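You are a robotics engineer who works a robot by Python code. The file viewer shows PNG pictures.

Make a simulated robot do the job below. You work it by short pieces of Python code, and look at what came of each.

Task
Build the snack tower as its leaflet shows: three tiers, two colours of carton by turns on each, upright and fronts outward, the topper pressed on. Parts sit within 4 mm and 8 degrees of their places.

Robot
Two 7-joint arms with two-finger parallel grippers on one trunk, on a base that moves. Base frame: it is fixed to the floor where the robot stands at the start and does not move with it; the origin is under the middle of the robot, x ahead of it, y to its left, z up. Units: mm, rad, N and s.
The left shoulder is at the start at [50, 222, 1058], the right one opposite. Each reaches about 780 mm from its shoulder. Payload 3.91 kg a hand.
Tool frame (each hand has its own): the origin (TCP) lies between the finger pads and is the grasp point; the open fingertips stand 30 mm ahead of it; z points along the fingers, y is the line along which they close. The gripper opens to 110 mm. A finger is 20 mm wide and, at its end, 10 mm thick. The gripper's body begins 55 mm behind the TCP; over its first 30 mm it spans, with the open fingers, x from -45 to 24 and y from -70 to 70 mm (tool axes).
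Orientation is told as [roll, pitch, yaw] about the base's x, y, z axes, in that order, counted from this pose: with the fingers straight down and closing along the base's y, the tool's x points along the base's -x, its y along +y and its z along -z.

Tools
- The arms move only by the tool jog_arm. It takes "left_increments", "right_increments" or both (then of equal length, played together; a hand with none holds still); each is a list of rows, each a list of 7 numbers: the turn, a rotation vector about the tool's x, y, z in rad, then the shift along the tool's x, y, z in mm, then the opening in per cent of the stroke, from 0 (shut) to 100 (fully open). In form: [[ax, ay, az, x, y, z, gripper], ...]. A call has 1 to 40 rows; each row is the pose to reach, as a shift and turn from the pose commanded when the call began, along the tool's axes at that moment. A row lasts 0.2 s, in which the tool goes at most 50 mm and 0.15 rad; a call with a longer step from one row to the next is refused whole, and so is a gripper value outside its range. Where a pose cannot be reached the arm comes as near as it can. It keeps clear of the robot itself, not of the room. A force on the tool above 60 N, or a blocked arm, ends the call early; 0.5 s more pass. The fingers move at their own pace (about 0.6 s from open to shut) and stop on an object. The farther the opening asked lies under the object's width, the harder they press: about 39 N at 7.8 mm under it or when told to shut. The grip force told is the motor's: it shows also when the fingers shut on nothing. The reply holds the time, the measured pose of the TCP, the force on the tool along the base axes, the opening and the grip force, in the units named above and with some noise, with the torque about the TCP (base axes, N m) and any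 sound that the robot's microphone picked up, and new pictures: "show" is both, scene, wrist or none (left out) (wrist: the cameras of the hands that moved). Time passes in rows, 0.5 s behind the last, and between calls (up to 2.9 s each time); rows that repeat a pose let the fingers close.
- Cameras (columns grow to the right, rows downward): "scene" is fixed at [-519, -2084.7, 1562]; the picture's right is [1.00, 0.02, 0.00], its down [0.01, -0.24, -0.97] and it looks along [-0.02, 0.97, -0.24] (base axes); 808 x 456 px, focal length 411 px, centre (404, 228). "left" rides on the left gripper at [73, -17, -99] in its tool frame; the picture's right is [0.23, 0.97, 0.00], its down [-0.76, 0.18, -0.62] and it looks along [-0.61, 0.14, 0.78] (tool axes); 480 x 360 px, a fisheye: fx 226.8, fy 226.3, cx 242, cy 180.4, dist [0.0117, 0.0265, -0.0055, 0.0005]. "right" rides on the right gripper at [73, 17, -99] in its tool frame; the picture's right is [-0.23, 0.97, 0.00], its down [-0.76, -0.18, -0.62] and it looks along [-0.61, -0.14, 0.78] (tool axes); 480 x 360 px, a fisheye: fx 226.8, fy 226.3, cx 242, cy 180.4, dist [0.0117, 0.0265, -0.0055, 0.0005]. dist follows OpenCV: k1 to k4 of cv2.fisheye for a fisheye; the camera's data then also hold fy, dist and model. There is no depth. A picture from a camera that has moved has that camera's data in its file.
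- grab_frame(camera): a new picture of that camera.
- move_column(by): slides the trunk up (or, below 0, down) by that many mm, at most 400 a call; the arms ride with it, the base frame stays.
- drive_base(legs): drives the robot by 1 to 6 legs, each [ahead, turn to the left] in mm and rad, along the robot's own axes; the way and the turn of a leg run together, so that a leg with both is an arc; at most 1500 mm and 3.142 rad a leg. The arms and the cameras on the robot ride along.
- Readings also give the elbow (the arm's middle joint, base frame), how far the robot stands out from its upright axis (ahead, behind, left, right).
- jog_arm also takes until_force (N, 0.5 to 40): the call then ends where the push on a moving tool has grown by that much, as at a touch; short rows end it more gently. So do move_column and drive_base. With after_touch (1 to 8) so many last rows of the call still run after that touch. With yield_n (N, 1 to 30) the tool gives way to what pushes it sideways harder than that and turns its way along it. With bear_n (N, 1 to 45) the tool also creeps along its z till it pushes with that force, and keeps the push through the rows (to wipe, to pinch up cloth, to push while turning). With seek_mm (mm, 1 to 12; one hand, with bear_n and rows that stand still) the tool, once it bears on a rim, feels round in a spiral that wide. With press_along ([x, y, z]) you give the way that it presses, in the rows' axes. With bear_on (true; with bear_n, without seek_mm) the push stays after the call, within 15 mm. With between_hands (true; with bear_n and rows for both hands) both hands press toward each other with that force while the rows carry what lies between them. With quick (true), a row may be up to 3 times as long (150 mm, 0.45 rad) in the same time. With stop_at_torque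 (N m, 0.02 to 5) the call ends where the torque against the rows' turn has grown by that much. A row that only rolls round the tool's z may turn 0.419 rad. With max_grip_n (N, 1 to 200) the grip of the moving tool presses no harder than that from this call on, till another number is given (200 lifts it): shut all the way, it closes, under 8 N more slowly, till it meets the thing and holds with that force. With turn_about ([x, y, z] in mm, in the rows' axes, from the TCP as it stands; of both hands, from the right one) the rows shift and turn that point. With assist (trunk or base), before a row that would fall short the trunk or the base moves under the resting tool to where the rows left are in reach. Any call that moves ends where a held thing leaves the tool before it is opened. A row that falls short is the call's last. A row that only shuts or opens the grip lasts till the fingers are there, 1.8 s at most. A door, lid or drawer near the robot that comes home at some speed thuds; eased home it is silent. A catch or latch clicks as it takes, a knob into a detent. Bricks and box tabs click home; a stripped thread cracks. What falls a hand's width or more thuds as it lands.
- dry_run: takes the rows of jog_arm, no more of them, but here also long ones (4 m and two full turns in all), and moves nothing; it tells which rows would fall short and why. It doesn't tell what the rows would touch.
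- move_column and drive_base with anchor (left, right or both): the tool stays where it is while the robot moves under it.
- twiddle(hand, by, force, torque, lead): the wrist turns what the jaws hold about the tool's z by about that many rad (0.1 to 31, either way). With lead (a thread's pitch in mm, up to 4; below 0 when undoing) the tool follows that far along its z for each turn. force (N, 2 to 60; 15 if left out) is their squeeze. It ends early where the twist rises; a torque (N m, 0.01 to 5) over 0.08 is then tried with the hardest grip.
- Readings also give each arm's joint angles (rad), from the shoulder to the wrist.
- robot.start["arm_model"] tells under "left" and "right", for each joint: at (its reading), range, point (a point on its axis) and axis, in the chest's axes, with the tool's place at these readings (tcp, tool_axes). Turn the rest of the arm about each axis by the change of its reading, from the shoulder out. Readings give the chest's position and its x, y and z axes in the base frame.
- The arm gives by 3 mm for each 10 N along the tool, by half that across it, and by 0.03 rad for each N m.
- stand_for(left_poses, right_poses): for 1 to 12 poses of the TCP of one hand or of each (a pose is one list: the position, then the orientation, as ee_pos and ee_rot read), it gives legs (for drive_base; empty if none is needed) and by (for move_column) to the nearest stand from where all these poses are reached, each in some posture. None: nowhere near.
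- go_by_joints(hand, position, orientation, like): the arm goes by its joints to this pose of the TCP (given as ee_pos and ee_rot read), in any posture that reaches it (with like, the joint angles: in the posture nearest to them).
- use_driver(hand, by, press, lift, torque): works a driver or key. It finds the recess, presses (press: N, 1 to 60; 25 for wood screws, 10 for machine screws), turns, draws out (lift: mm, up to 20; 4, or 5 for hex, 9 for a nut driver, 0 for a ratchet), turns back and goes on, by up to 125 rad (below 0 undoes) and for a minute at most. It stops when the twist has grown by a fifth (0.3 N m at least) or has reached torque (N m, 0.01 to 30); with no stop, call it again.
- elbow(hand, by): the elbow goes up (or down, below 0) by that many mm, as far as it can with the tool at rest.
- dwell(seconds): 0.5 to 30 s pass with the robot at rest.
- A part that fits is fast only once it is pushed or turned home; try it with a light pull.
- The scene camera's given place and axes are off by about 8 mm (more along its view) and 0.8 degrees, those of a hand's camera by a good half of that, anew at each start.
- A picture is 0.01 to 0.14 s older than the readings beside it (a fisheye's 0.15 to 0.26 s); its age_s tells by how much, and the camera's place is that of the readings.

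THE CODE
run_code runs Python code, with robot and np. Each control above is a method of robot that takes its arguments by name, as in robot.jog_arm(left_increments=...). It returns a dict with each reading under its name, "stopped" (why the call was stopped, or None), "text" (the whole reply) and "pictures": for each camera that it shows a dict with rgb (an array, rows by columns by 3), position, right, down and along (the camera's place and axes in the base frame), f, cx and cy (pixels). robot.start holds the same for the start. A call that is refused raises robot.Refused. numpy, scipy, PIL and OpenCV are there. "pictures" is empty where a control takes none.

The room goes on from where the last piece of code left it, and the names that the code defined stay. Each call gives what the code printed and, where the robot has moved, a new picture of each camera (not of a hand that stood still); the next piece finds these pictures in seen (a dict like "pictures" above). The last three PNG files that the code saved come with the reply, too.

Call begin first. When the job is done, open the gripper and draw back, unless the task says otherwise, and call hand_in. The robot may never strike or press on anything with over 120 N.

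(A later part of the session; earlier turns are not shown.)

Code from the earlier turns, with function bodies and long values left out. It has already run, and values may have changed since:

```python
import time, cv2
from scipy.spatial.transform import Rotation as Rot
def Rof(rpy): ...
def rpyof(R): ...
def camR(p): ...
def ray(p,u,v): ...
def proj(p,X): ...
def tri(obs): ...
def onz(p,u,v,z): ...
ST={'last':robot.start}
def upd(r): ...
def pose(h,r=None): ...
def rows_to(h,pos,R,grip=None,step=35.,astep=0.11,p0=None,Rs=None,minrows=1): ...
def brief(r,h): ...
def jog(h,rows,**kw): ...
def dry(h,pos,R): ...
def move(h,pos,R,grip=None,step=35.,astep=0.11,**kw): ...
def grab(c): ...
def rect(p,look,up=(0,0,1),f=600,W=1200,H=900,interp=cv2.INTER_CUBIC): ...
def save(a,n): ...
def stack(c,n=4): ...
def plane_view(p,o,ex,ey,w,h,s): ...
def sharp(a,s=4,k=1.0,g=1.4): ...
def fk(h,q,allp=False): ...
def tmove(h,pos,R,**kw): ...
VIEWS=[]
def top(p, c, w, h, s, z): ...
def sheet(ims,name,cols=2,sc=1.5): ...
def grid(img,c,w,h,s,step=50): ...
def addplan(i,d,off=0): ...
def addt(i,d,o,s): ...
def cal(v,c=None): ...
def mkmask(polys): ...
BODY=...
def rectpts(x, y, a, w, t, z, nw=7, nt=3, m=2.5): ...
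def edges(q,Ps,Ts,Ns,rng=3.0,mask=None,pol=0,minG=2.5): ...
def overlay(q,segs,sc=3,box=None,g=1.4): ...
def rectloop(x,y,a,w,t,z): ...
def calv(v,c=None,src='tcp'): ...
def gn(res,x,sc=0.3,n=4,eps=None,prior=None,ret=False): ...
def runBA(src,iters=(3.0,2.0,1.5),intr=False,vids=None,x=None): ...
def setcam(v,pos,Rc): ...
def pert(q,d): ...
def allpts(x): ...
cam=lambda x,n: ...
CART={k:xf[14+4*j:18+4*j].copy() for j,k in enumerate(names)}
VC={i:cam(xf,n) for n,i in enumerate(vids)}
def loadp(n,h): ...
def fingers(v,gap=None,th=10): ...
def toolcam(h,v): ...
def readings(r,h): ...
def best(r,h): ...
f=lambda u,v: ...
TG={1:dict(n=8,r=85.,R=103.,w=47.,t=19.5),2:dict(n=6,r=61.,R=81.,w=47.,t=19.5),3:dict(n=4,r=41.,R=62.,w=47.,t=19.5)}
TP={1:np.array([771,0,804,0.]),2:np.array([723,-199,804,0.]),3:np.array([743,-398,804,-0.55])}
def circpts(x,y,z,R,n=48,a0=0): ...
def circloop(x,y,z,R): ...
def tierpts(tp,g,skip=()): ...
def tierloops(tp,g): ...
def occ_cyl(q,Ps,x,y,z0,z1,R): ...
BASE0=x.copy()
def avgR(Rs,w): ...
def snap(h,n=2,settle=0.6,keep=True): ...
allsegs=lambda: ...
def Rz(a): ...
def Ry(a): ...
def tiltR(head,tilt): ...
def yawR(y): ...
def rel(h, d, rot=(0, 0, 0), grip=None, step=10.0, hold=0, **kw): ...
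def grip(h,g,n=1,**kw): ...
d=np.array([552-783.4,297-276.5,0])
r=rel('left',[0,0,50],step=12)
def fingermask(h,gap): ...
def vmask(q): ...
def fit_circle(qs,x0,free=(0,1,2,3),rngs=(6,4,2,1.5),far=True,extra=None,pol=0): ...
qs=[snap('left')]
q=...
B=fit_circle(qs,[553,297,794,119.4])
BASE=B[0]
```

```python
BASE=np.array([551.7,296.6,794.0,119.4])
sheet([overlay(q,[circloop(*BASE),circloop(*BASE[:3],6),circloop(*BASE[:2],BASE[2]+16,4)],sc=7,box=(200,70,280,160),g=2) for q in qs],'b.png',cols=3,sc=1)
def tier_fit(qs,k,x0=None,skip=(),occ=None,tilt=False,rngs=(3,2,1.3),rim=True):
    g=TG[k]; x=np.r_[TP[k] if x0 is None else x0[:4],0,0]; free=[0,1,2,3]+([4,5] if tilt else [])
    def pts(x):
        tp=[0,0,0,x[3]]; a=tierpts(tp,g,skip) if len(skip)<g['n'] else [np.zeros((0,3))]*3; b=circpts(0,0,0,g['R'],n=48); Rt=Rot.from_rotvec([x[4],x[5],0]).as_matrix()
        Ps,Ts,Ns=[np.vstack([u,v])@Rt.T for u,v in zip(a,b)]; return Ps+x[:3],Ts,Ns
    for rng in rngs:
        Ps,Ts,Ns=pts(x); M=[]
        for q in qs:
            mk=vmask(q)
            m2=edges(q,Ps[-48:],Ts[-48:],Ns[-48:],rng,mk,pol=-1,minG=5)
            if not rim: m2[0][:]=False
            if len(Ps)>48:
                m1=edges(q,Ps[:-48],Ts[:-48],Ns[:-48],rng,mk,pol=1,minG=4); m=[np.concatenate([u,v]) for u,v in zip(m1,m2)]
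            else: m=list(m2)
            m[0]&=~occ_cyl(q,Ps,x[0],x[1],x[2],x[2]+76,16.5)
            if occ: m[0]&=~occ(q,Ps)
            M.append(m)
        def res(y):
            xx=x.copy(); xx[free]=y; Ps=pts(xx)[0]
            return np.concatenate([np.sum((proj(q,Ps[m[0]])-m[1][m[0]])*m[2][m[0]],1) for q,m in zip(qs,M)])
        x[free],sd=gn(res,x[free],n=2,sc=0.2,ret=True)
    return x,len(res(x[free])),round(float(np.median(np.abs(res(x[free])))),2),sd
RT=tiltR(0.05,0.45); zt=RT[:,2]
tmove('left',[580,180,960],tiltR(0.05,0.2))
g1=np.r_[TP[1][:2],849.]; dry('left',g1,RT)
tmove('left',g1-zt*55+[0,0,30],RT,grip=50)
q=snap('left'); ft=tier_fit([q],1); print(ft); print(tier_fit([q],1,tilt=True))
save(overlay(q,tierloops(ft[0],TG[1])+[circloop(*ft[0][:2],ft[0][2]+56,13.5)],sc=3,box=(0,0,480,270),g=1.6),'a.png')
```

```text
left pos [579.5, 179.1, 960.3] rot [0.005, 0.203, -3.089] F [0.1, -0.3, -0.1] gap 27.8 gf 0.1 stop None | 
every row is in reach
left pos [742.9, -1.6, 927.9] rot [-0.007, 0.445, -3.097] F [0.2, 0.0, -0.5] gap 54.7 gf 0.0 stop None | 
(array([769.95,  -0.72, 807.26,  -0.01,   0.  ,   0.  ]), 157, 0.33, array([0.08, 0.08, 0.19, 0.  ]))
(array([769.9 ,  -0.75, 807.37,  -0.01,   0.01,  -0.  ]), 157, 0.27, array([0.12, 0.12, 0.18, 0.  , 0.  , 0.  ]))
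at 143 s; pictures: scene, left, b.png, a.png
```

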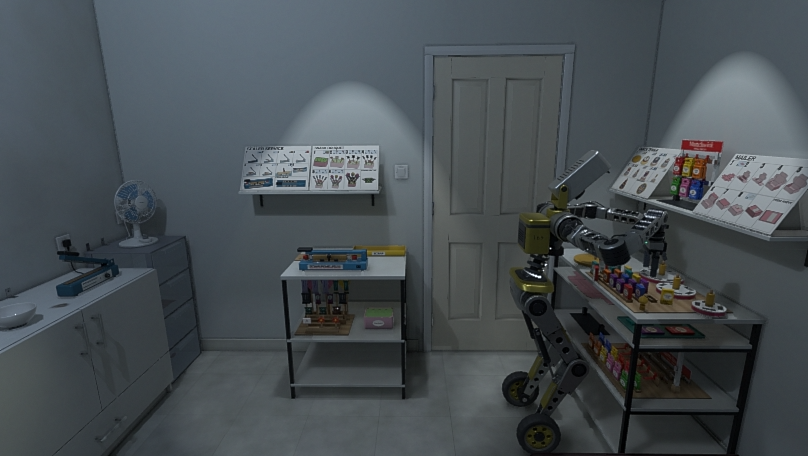

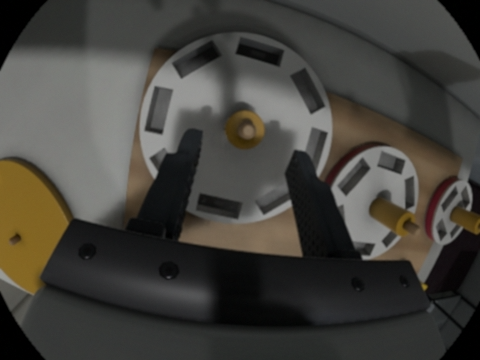

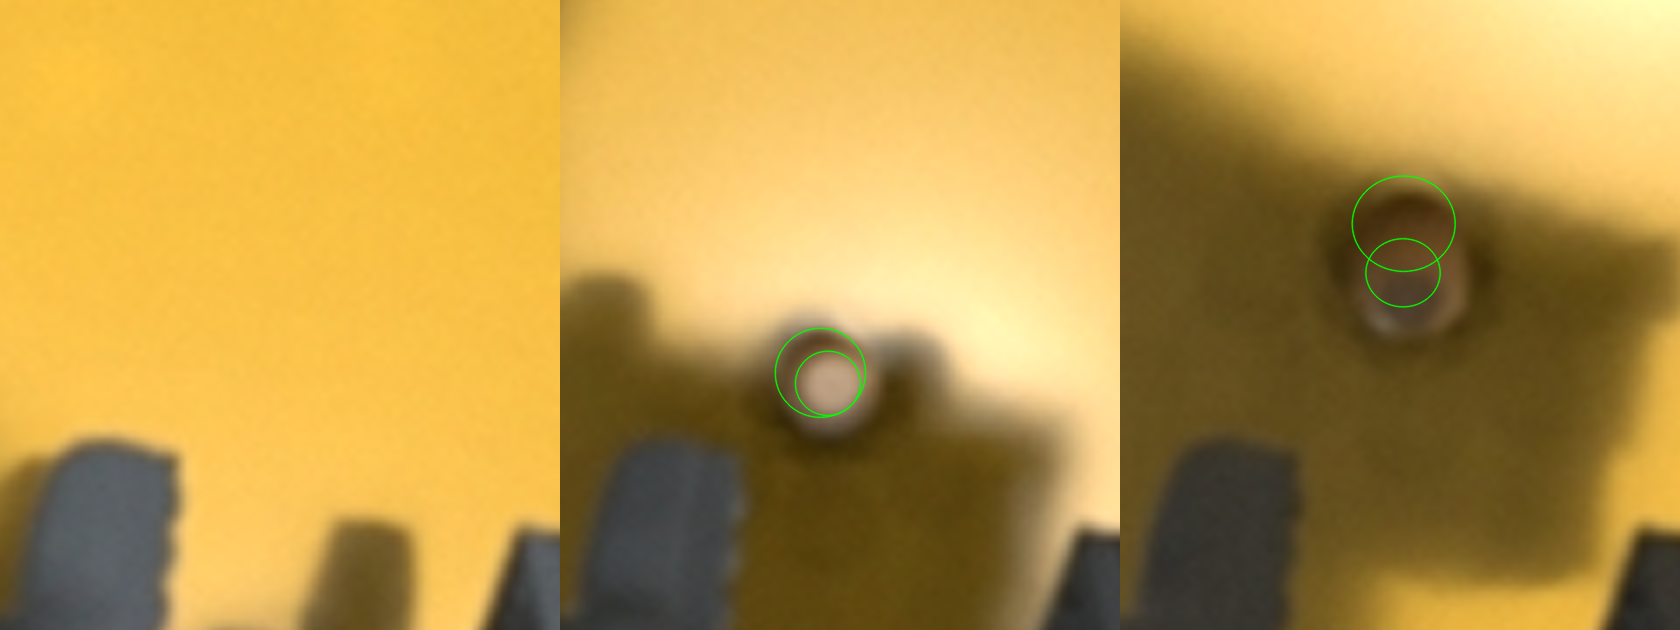

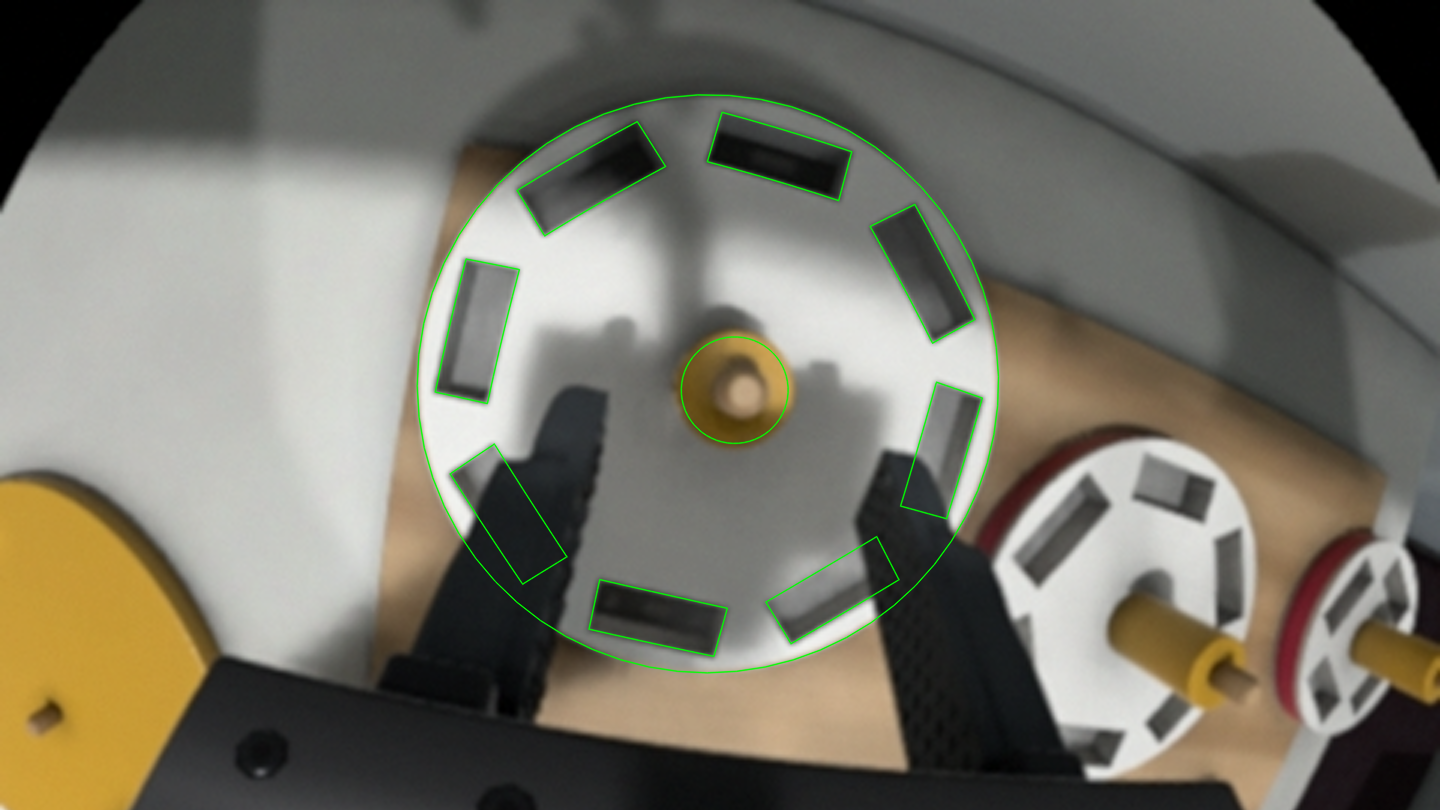

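```python
TP[1]=ft[0][:4].copy(); qT1=q
g1=np.r_[TP[1][:2],850.]
tmove('left',g1-zt*20+[0,0,15],RT)
q=snap('left'); f2=tier_fit([q],1); print(f2); e=np.r_[f2[0][:2],850.]-q['tcp']; print(e)
r=rel('left',e,step=4,until_force=4); brief(r,'left')
r=grip('left',0,max_grip_n=45); brief(r,'left')
r=rel('left',[0,0,15],step=3); brief(r,'left')
q=snap('left'); f3=tier_fit([q],1,x0=TP[1]+[0,0,15,0],tilt=True,rngs=(5,3,2,1.3)); print(f3,q['tcp'],q['F']); print('in hand',f3[0][:3]-q['tcp'],f3[0][3:]*1000)
save(overlay(q,tierloops(f3[0],TG[1]),sc=3,box=(0,0,480,270),g=1.6),'a.png')
```

```text
left pos [760.9, -0.4, 882.4] rot [-0.001, 0.455, -3.098] F [-0.1, -1.1, 0.5] gap 54.7 gf 0.1 stop None | 
(array([769.88,  -0.51, 807.13,  -0.01,   0.  ,   0.  ]), 138, 0.36, array([0.07, 0.07, 0.14, 0.  ]))
[  9.25   0.59 -32.4 ]
left pos [772.0, 1.1, 851.4] rot [-0.001, 0.455, -3.096] F [0.0, -0.2, -0.5] gap 54.7 gf 0.1 stop None | 
left pos [772.0, 0.9, 851.4] rot [-0.001, 0.455, -3.098] F [-0.7, -0.4, -0.1] gap 29.2 gf 39.6 stop None | 
left pos [771.2, 0.4, 867.6] rot [-0.001, 0.455, -3.096] F [-0.3, 0.5, -1.0] gap 29.2 gf 38.9 stop None | 
(array([770.22,  -0.26, 822.87,  -0.01,  -0.01,   0.02]), 118, 0.18, array([0.1 , 0.12, 0.14, 0.  , 0.  , 0.  ])) [771.07  -0.1  866.74] [0.01, -0.06, -1.0]
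in hand [ -0.86  -0.16 -43.88] [-10.86 -11.34  17.23]
at 149 s; pictures: scene, left, a.png
```

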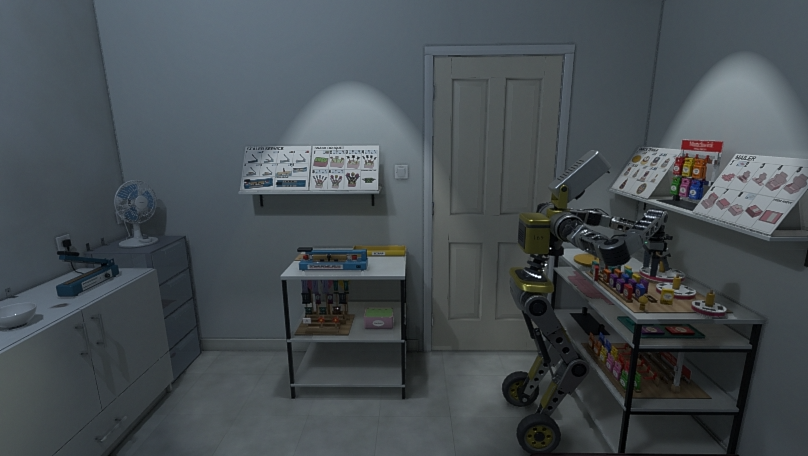

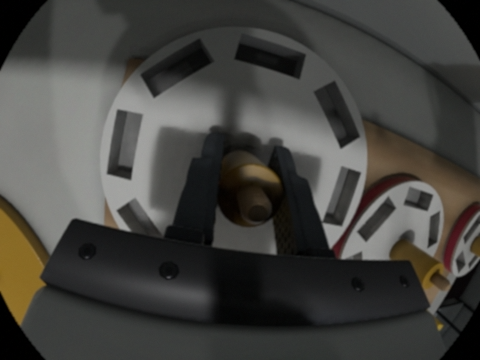

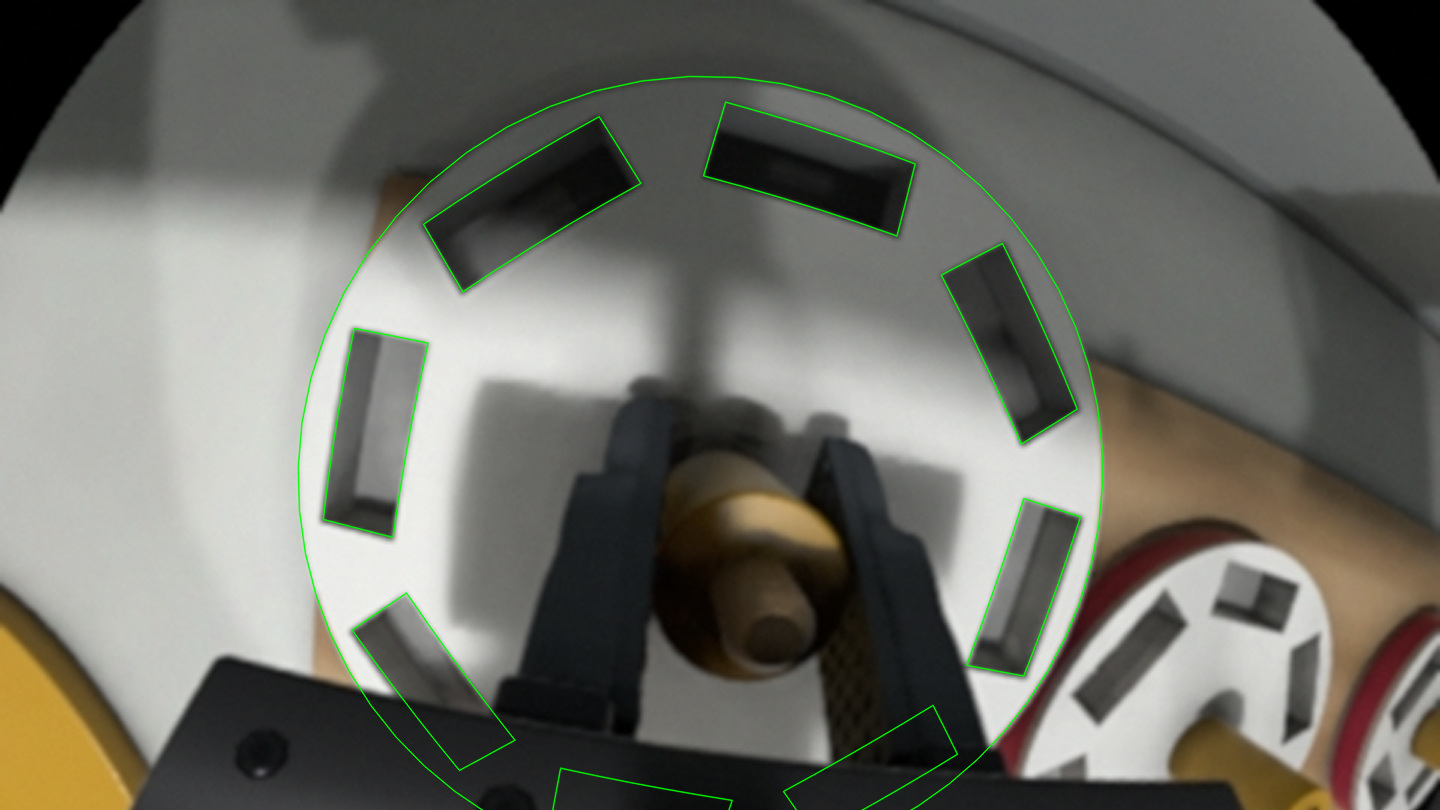

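```python
off1=f3[0][:3]-q['tcp']
tmove('left',[765,0,905],RT,step=15)
tmove('left',[730,230,910],RT,step=20)
tmove('left',[552,297,905],RT,step=20)
def tier_in_hand(q,k,off,yaw):
    f=tier_fit([q],k,x0=np.r_[q['tcp']+off,yaw],tilt=True,rngs=(3,2,1.3)); return f
q=snap('left'); f4=tier_in_hand(q,1,off1,-0.01); print(f4,'off',f4[0][:3]-q['tcp'],f4[0][3:]*1000)
e=BASE[:2]-f4[0][:2]; print(e)
r=rel('left',[e[0],e[1],(794+22.5+24)-f4[0][2]],rot=[0,0,-f4[0][3]],step=5,until_force=4); brief(r,'left')
q=snap('left'); f4=tier_in_hand(q,1,off1,0); print(f4,'off',f4[0][:3]-q['tcp'],f4[0][3:]*1000,q['src'])
save(overlay(q,tierloops(f4[0],TG[1])+[circloop(*BASE)]+allsegs()[:18],sc=3,box=(0,0,480,270),g=1.6),'a.png')
```

```text
left pos [766.5, 0.8, 903.9] rot [0.007, 0.447, -3.083] F [0.7, -0.1, -1.7] gap 29.2 gf 39.0 stop None | 
left pos [728.6, 228.8, 909.6] rot [-0.003, 0.447, -3.089] F [0.2, -0.4, -1.4] gap 29.2 gf 39.1 stop None | 
left pos [553.4, 298.0, 906.5] rot [0.0, 0.452, -3.095] F [-0.1, -0.4, -1.3] gap 29.2 gf 38.8 stop None | 
(array([552.11, 298.15, 862.12,  -0.01,  -0.01,   0.02]), 120, 0.15, array([0.1 , 0.12, 0.14, 0.  , 0.  , 0.  ])) off [ -1.14  -0.06 -43.92] [-10.15 -11.03  20.84]
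[-0.41 -1.55]
left pos [552.5, 297.4, 883.1] rot [-0.005, 0.45, -3.088] F [0.3, 0.5, -1.8] gap 29.2 gf 39.1 stop None | 
(array([551.38, 296.68, 840.11,  -0.  ,  -0.01,   0.02]), 116, 0.18, array([0.1 , 0.13, 0.13, 0.  , 0.  , 0.  ])) off [ -1.19  -0.01 -43.97] [ -2.13 -12.14  20.54] (array([552.5, 297.4, 883.3]), array([552.68, 296.91, 883.88]), array([552.52, 296.15, 884.65]))
at 158 s; pictures: scene, left, a.png
```

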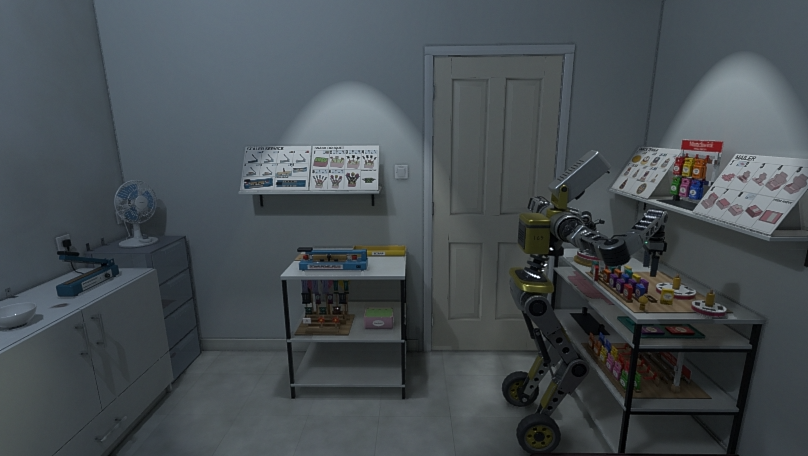

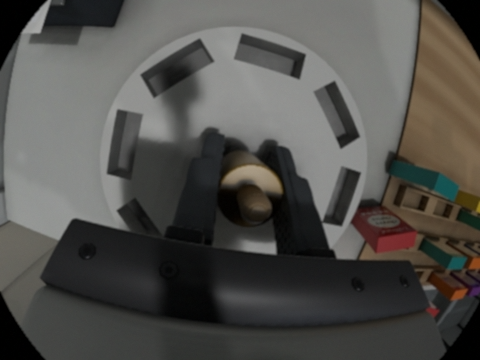

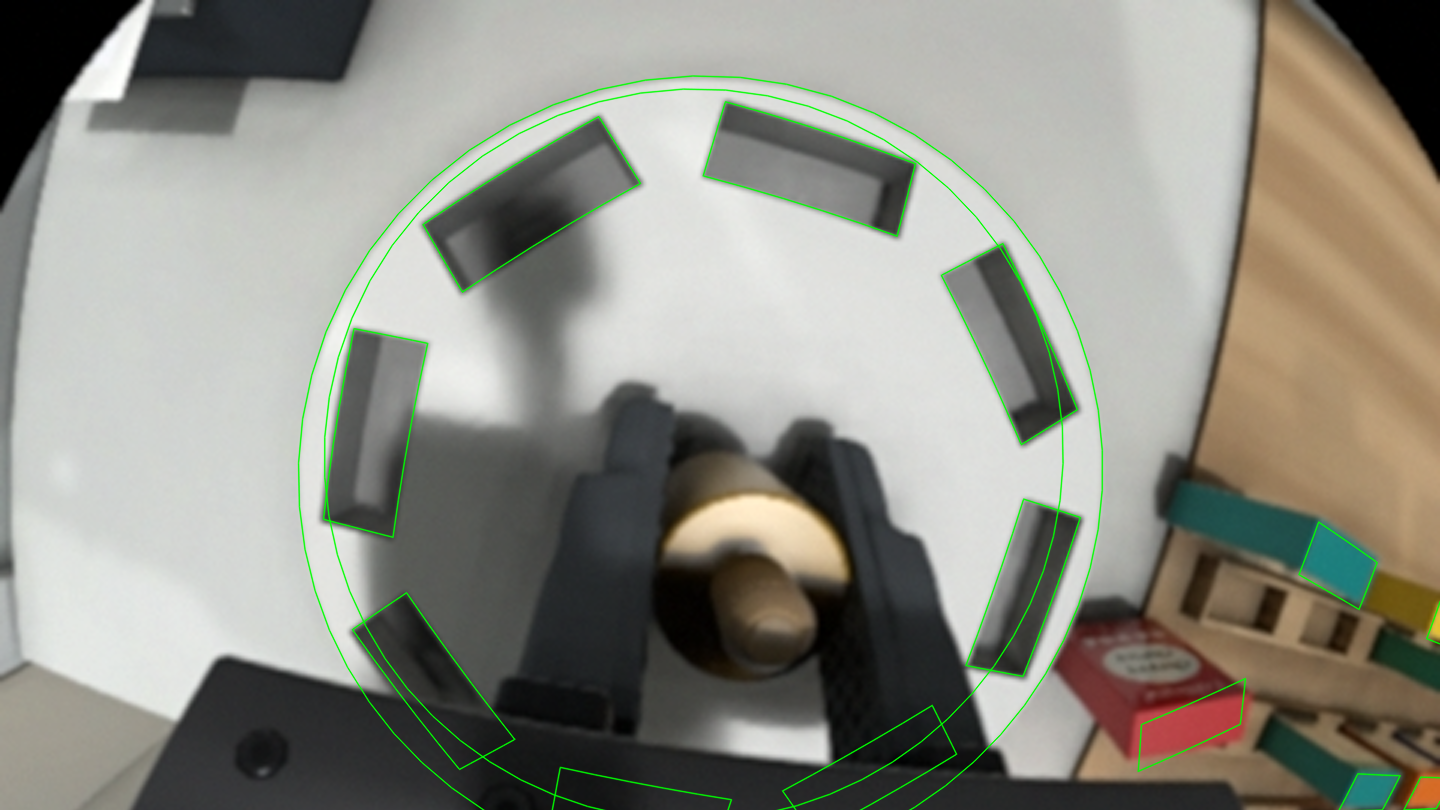

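```python
r=rel('left',[0,0,-28],step=1.5,until_force=5); brief(r,'left'); print(r['text'].splitlines()[-2:])
q=snap('left'); f4=tier_in_hand(q,1,off1,0); print(f4,'off',f4[0][:3]-q['tcp'],f4[0][3:]*1000,q['F'])
save(overlay(q,tierloops(f4[0],TG[1])+[circloop(*BASE)],sc=3,box=(0,0,480,270),g=1.6),'a.png')
```

```text
left pos [554.4, 297.0, 861.4] rot [-0.002, 0.457, -3.087] F [0.5, 0.5, -0.3] gap 29.2 gf 39.4 stop stopped in row 17 (left hand): the force on the tool changed by as much as was asked; the commanded pose now lies on the row's line, as far along as the tool got | 
['stops so far: 1', "stopped in row 17 (left hand): the force on the tool changed by as much as was asked; the commanded pose now lies on the row's line, as far along as the tool got"]
(array([553.06, 297.13, 818.5 ,  -0.  ,  -0.01,   0.01]), 118, 0.18, array([0.11, 0.13, 0.13, 0.  , 0.  , 0.  ])) off [ -0.93  -0.05 -43.92] [ -1.15 -10.79  12.55] [1.71, 1.59, -0.2]
at 163 s; pictures: scene, left, a.png
```

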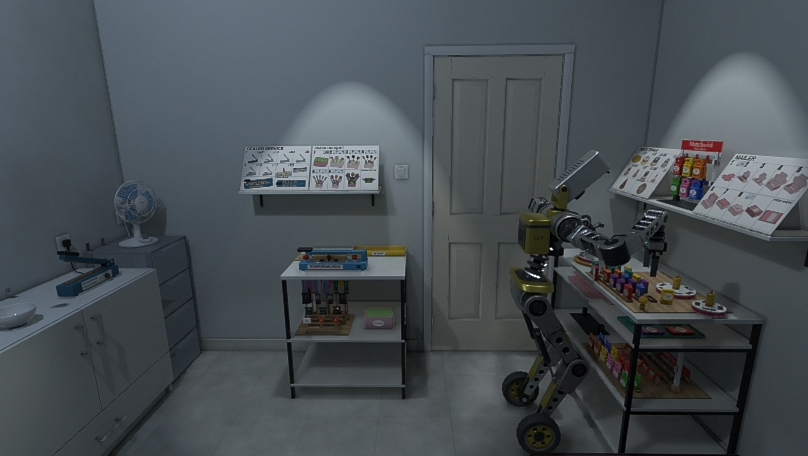

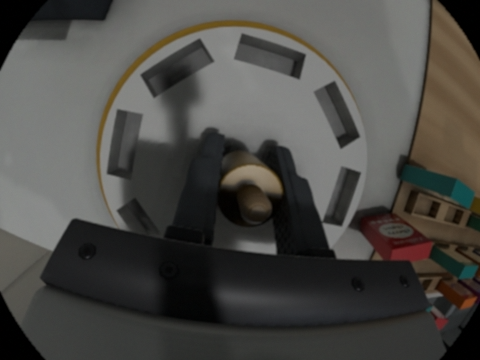

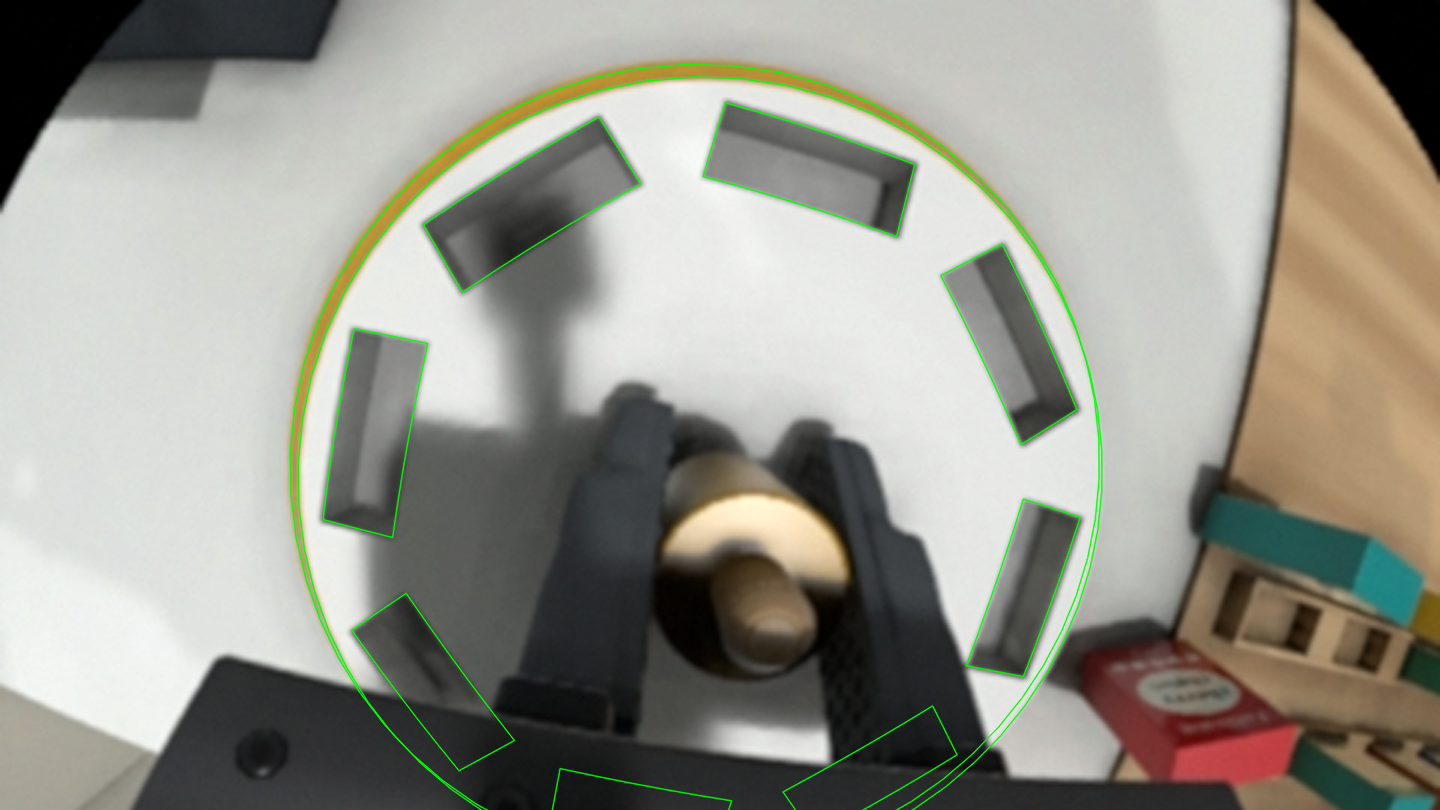

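```python
for i in range(2):
    r=rel('left',[0,0,-2],hold=3); print(r['left_ee_pos'],r['left_mean force'],[l for l in r['text'].splitlines() if 'sound' in l or 'click' in l])
r=rel('left',[0,0,3.5],hold=3); print(r['left_ee_pos'],r['left_mean force'])
r=grip('left',50); r=rel('left',-zt*25+[0,0,45],step=12); brief(r,'left')
qs=[snap('left')]
tmove('left',[545,300,935],yawR(2.4)); qs.append(snap('left'))
tmove('left',[545,300,935],yawR(1.2)); qs.append(snap('left'))
tmove('left',[545,300,935],yawR(0.1)); qs.append(snap('left'))
for q in qs: print(tier_fit([q],1,x0=[552,297,818,0]), fit_circle([q],BASE,free=(0,1,2),rngs=(2,1.5))[0])
ft=tier_fit(qs,1,x0=[552,297,818,0]); print(ft); TP[1]=ft[0][:4].copy(); QT=qs
sheet([overlay(q,tierloops(TP[1],TG[1])+[circloop(*BASE)],sc=2,box=(0,0,480,260),g=1.3) for q in qs],'a.png',sc=1)
```

```text
[554.2, 297.0, 861.4] [2.1, 2.24, 3.08] []
[554.3, 297.0, 861.4] [-0.97, 2.6, 7.64] []
[554.5, 296.9, 861.4] [0.0, 2.13, 2.16]
left pos [542.3, 297.0, 929.0] rot [-0.002, 0.459, -3.088] F [0.2, -0.1, 0.1] gap 55.3 gf 0.0 stop None | 
left pos [544.6, 298.1, 936.3] rot [0.003, -0.006, 2.396] F [0.1, -1.0, -0.7] gap 55.3 gf 0.0 stop None | 
left pos [544.0, 300.2, 934.9] rot [-0.002, 0.004, 1.199] F [-0.1, -0.4, -0.2] gap 55.3 gf 0.0 stop None | 
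left pos [546.6, 301.1, 935.1] rot [0.0, -0.002, 0.1] F [-0.2, -0.4, -0.3] gap 55.3 gf 0.1 stop None | 
(array([552, 297, 818,   0,   0,   0]), 116, 0.53, array([1264.91, 1264.91, 1264.91, 1264.91])) [552.72 296.61 794.41 119.4 ]
(array([552, 297, 818,   0,   0,   0]), 126, 0.52, array([1264.91, 1264.91, 1264.91, 1264.91])) [551.48 296.96 793.39 119.4 ]
(array([552, 297, 818,   0,   0,   0]), 78, 0.69, array([1264.91, 1264.91, 1264.91, 1264.91])) [550.32 298.21 794.19 119.4 ]
(array([552, 297, 818,   0,   0,   0]), 157, 0.38, array([1264.91, 1264.91, 1264.91, 1264.91])) [551.55 296.97 792.63 119.4 ]
(array([552, 297, 818,   0,   0,   0]), 477, 0.47, array([1264.91, 1264.91, 1264.91, 1264.91]))
at 178 s; pictures: scene, left, a.png
```

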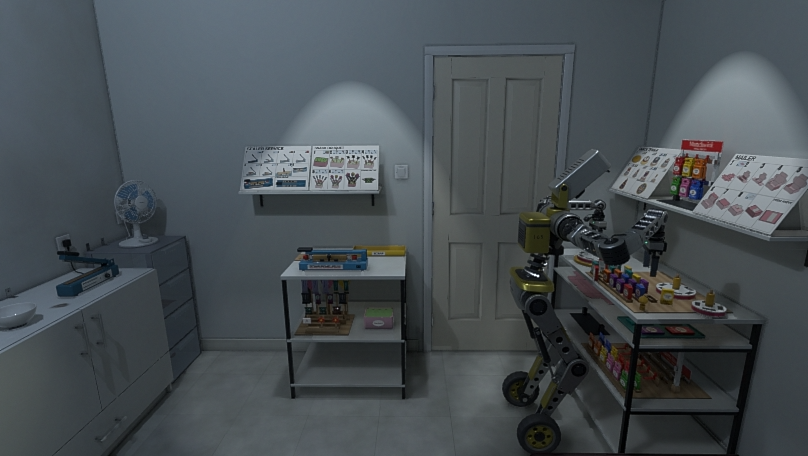

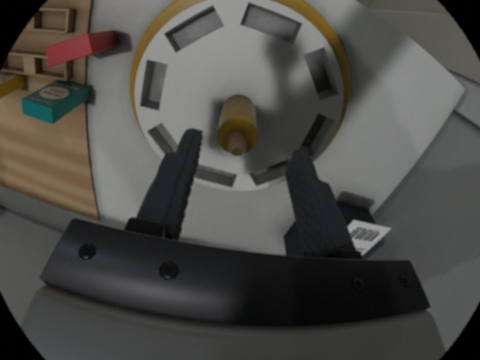

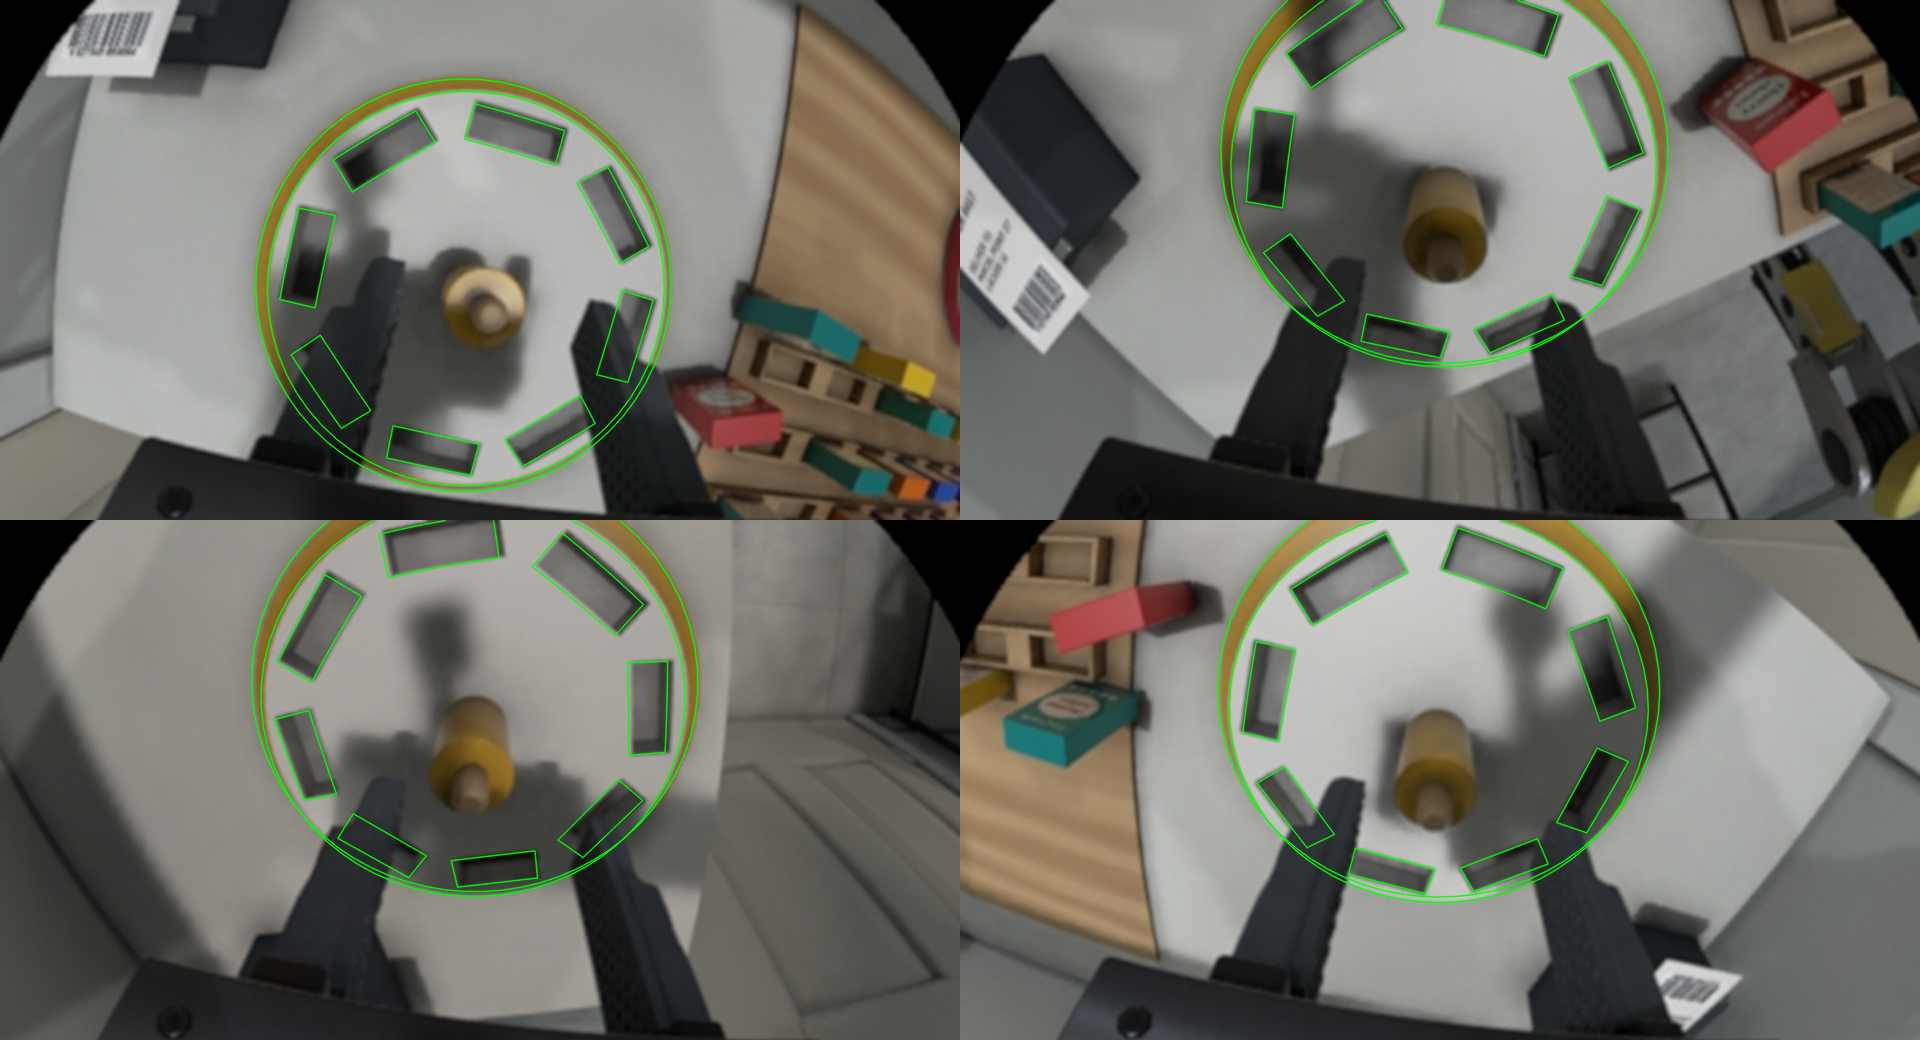

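```python
_tf=tier_fit
def tier_fit(qs,k,x0=None,**kw): return _tf(qs,k,x0=None if x0 is None else np.array(x0,float),**kw)
for q in QT: print(tier_fit([q],1,x0=[552,297,818,0],tilt=True)[0]*[1,1,1,1000,1000,1000])
ft=tier_fit(QT,1,x0=[552,297,818,0]); print(ft); TP[1]=ft[0][:4].copy()
def geom_fit(qs,k,poses,skip=()):
    g0=TG[k]; x=np.r_[g0['w'],g0['t'],g0['R'],np.concatenate(poses)]
    def pts(x,i):
        g=dict(g0,w=x[0],t=x[1],R=x[2]); p=x[3+6*i:9+6*i]; a=tierpts([0,0,0,p[3]],g); b=circpts(0,0,0,g['R'],n=48); Rt=Rot.from_rotvec([p[4],p[5],0]).as_matrix()
        Ps,Ts,Ns=[np.vstack([u,v])@Rt.T for u,v in zip(a,b)]; return Ps+p[:3],Ts,Ns
    for rng in(1.5,1.2):
        M=[]
        for i,q in enumerate(qs):
            Ps,Ts,Ns=pts(x,i); mk=vmask(q); p=x[3+6*i:9+6*i]
            m=[np.concatenate([u,v]) for u,v in zip(edges(q,Ps[:-48],Ts[:-48],Ns[:-48],rng,mk,pol=1,minG=4),edges(q,Ps[-48:],Ts[-48:],Ns[-48:],rng,mk,pol=-1,minG=5))]
            m[0]&=~occ_cyl(q,Ps,p[0],p[1],p[2],p[2]+76,17); M.append(m)
        res=lambda x:np.concatenate([np.sum((proj(q,pts(x,i)[0][m[0]])-m[1][m[0]])*m[2][m[0]],1) for i,(q,m) in enumerate(zip(qs,M))])
        x=gn(res,x,n=2,sc=0.15)
    return x,np.median(np.abs(res(x)))
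x,md=geom_fit(QT,1,[np.r_[TP[1],0,0]]*4); print(x[:3],md); print(x[3:].reshape(-1,6)*[1,1,1,1000,1000,1000])
```

```text
[553.24 296.48 818.97  -4.99  -7.66  15.55]
[551.12 296.6  818.54  -7.36  11.31  -0.52]
[550.27 296.64 817.77  -1.28   5.45   1.02]
[551.86 296.47 818.2   -1.04   8.31  -1.29]
(array([551.09, 296.71, 818.49,  -0.  ,   0.  ,   0.  ]), 506, 0.44, array([0.05, 0.04, 0.09, 0.  ]))
[ 46.6   19.79 101.62] 0.07151002398785157
[[552.97 296.41 819.84  -3.09   1.41  -1.35]
 [551.5  296.52 819.33  -4.03   2.29  -1.25]
 [550.11 296.32 818.78  -4.08  -1.67   0.52]
 [551.45 296.53 819.03  -2.52  -0.82   1.23]]
at 178 s; pictures: none, as the robot has not moved
```

```python
for k in TG: TG[k].update(w=46.6,t=19.8)
TG[1]['R']=101.6; TG[2]['R']-=0.8; TG[3]['R']-=0.8
TP[1]=np.array([551.5,296.5,819.2,-0.0035])
DIM=np.array([17.8,44.8,68.])   # thickness (box x), width (box y), height; origin at the middle of the top
def boxR(b): return Rot.from_rotvec([b[4],b[5],0]).as_matrix()@Rz(b[3])
def box_edges(dim=None):
    t,w,h=DIM if dim is None else dim; E=[]
    for s in(1,-1):
        for z,nz in((0,1),(-h,-1)):
            E.append(([s*t/2,-w/2,z],[s*t/2,w/2,z],[s,0,0],[0,0,nz],10)); E.append(([-t/2,s*w/2,z],[t/2,s*w/2,z],[0,s,0],[0,0,nz],6))
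        for s2 in(1,-1): E.append(([s*t/2,s2*w/2,0],[s*t/2,s2*w/2,-h],[s,0,0],[0,s2,0],14))
    return E
def box_pts(b,dim=None):
    Rb=boxR(b); Ps=[];Ts=[];N1=[];N2=[];ID=[]
    for j,(a,c,n1,n2,n) in enumerate(box_edges(dim)):
        a=np.array(a);c=np.array(c);Ln=np.linalg.norm(c-a);T=(c-a)/Ln
        s=np.linspace(2.5,Ln-2.5,n); Ps.append(a+s[:,None]*T); Ts+= [T]*n; N1+=[n1]*n; N2+=[n2]*n; ID+=[j]*n
    return np.vstack(Ps)@Rb.T+b[:3],np.array(Ts)@Rb.T,np.array(N1)@Rb.T,np.array(N2)@Rb.T,np.array(ID)
def box_loops(b,dim=None):
    Rb=boxR(b); return [np.array([a,c])@Rb.T+b[:3] for a,c,_,_,_ in box_edges(dim)]
def occ_box(q,Ps,b,m=1.5,dim=None):
    t,w,h=DIM if dim is None else dim; Rb=boxR(b); o=(q['position']-b[:3])@Rb; d=(Ps-b[:3])@Rb-o
    lo=np.array([-t/2-m,-w/2-m,-h-m]); hi=np.array([t/2+m,w/2+m,m])
    with np.errstate(all='ignore'): t1=(lo-o)/d; t2=(hi-o)/d
    tn=np.minimum(t1,t2).max(1); tf=np.maximum(t1,t2).min(1); return (tn<tf)&(tn<1)&(tf>0)
def box_fit(qs,b0,free=(0,1,2,3),rngs=(3,2,1.3),zmin=-1e9,others=(),dimfree=(),prior=None,topz=None):
    x=np.r_[np.array(b0,float),np.zeros(6-len(b0)),DIM]; free=list(free)+[6+i for i in dimfree]; xi=x.copy()
    for rng in rngs:
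        Ps,Ts,N1,N2,ID=box_pts(x[:6],x[6:]); M=[]
        for q in qs:
            V=q['position']-Ps; V/=np.linalg.norm(V,axis=1)[:,None]; d1=np.sum(V*N1,1); d2=np.sum(V*N2,1)
            m=edges(q,Ps,Ts,np.cross(Ts,V),rng,vmask(q),minG=3)
            m[0][:]&=(np.maximum(d1,d2)>0.12)&(Ps[:,2]>zmin)&~((np.minimum(d1,d2)>0)&(np.minimum(d1,d2)<0.05)&(N2[:,2]>0.5))
            for ob in others: m[0][:]&=~occ_box(q,Ps,ob)
            M.append(m)
        def res(y):
            xx=x.copy(); xx[free]=y; Ps=box_pts(xx[:6],xx[6:])[0]
            return np.concatenate([np.sum((proj(q,Ps[m[0]])-m[1][m[0]])*m[2][m[0]],1)*np.minimum(m[3][m[0]]/8,1) for q,m in zip(qs,M)])
        sg=np.array([5,5,5,.2,.05,.05,3,3,5.]) if prior is None else np.array(prior,float)
        x[free],sd=gn(res,x[free],n=2,sc=0.2,ret=True,prior=(xi[free],sg[free]))
    return x,len(res(x[free])),round(float(np.median(np.abs(res(x[free])))),2),sd,M
BOX={k:np.r_[c,0,0] for k,c in CART.items()}
f=box_fit([VC[i] for i in(2,3,4,5,6,7,9,10)]+QT,BOX['R3'],rngs=(5,3,2,1.3),dimfree=(0,1,2)); print(f[:3]); BOX['R3']=f[0][:6]
print([q['q'] for q in QT])
b=BOX['T1']; tmove('left',[b[0],b[1],b[2]+60],yawR(np.pi/2+b[3]),grip=34)
q=snap('left'); f=box_fit([q],b,zmin=800); print(f[:4],q['tcp'],q['q'])
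save(overlay(q,box_loops(f[0]),sc=5,box=(100,0,400,220),g=1.6),'a.png')
```

```text
(array([523.24, 134.68, 848.4 ,   0.42,   0.  ,   0.  ,  20.25,  43.4 ,  64.16]), 427, 0.5)
[[1.388, 1.581, -1.478, 1.892, -1.784, 1.061, 0.426], [1.447, 1.299, -1.419, 1.531, -1.604, 1.607, -0.513], [1.41, 1.304, -1.393, 1.527, -1.611, 1.59, -1.719], [1.386, 1.299, -1.361, 1.527, -1.623, 1.597, -2.815]]
left pos [447.8, 66.4, 912.7] rot [0.004, -0.001, 1.576] F [-0.2, 1.8, -0.6] gap 37.0 gf 0.2 stop None | 
(array([450.53,  67.35, 851.29,   0.  ,   0.  ,   0.  ,  17.8 ,  44.8 ,  68.  ]), 40, 0.13, array([0.14, 0.31, 0.62, 0.01])) [448.46  65.71 912.77] [1.344, 1.101, -1.422, 2.25, -1.682, 1.593, -0.422]
at 182 s; pictures: scene, left, a.png
```

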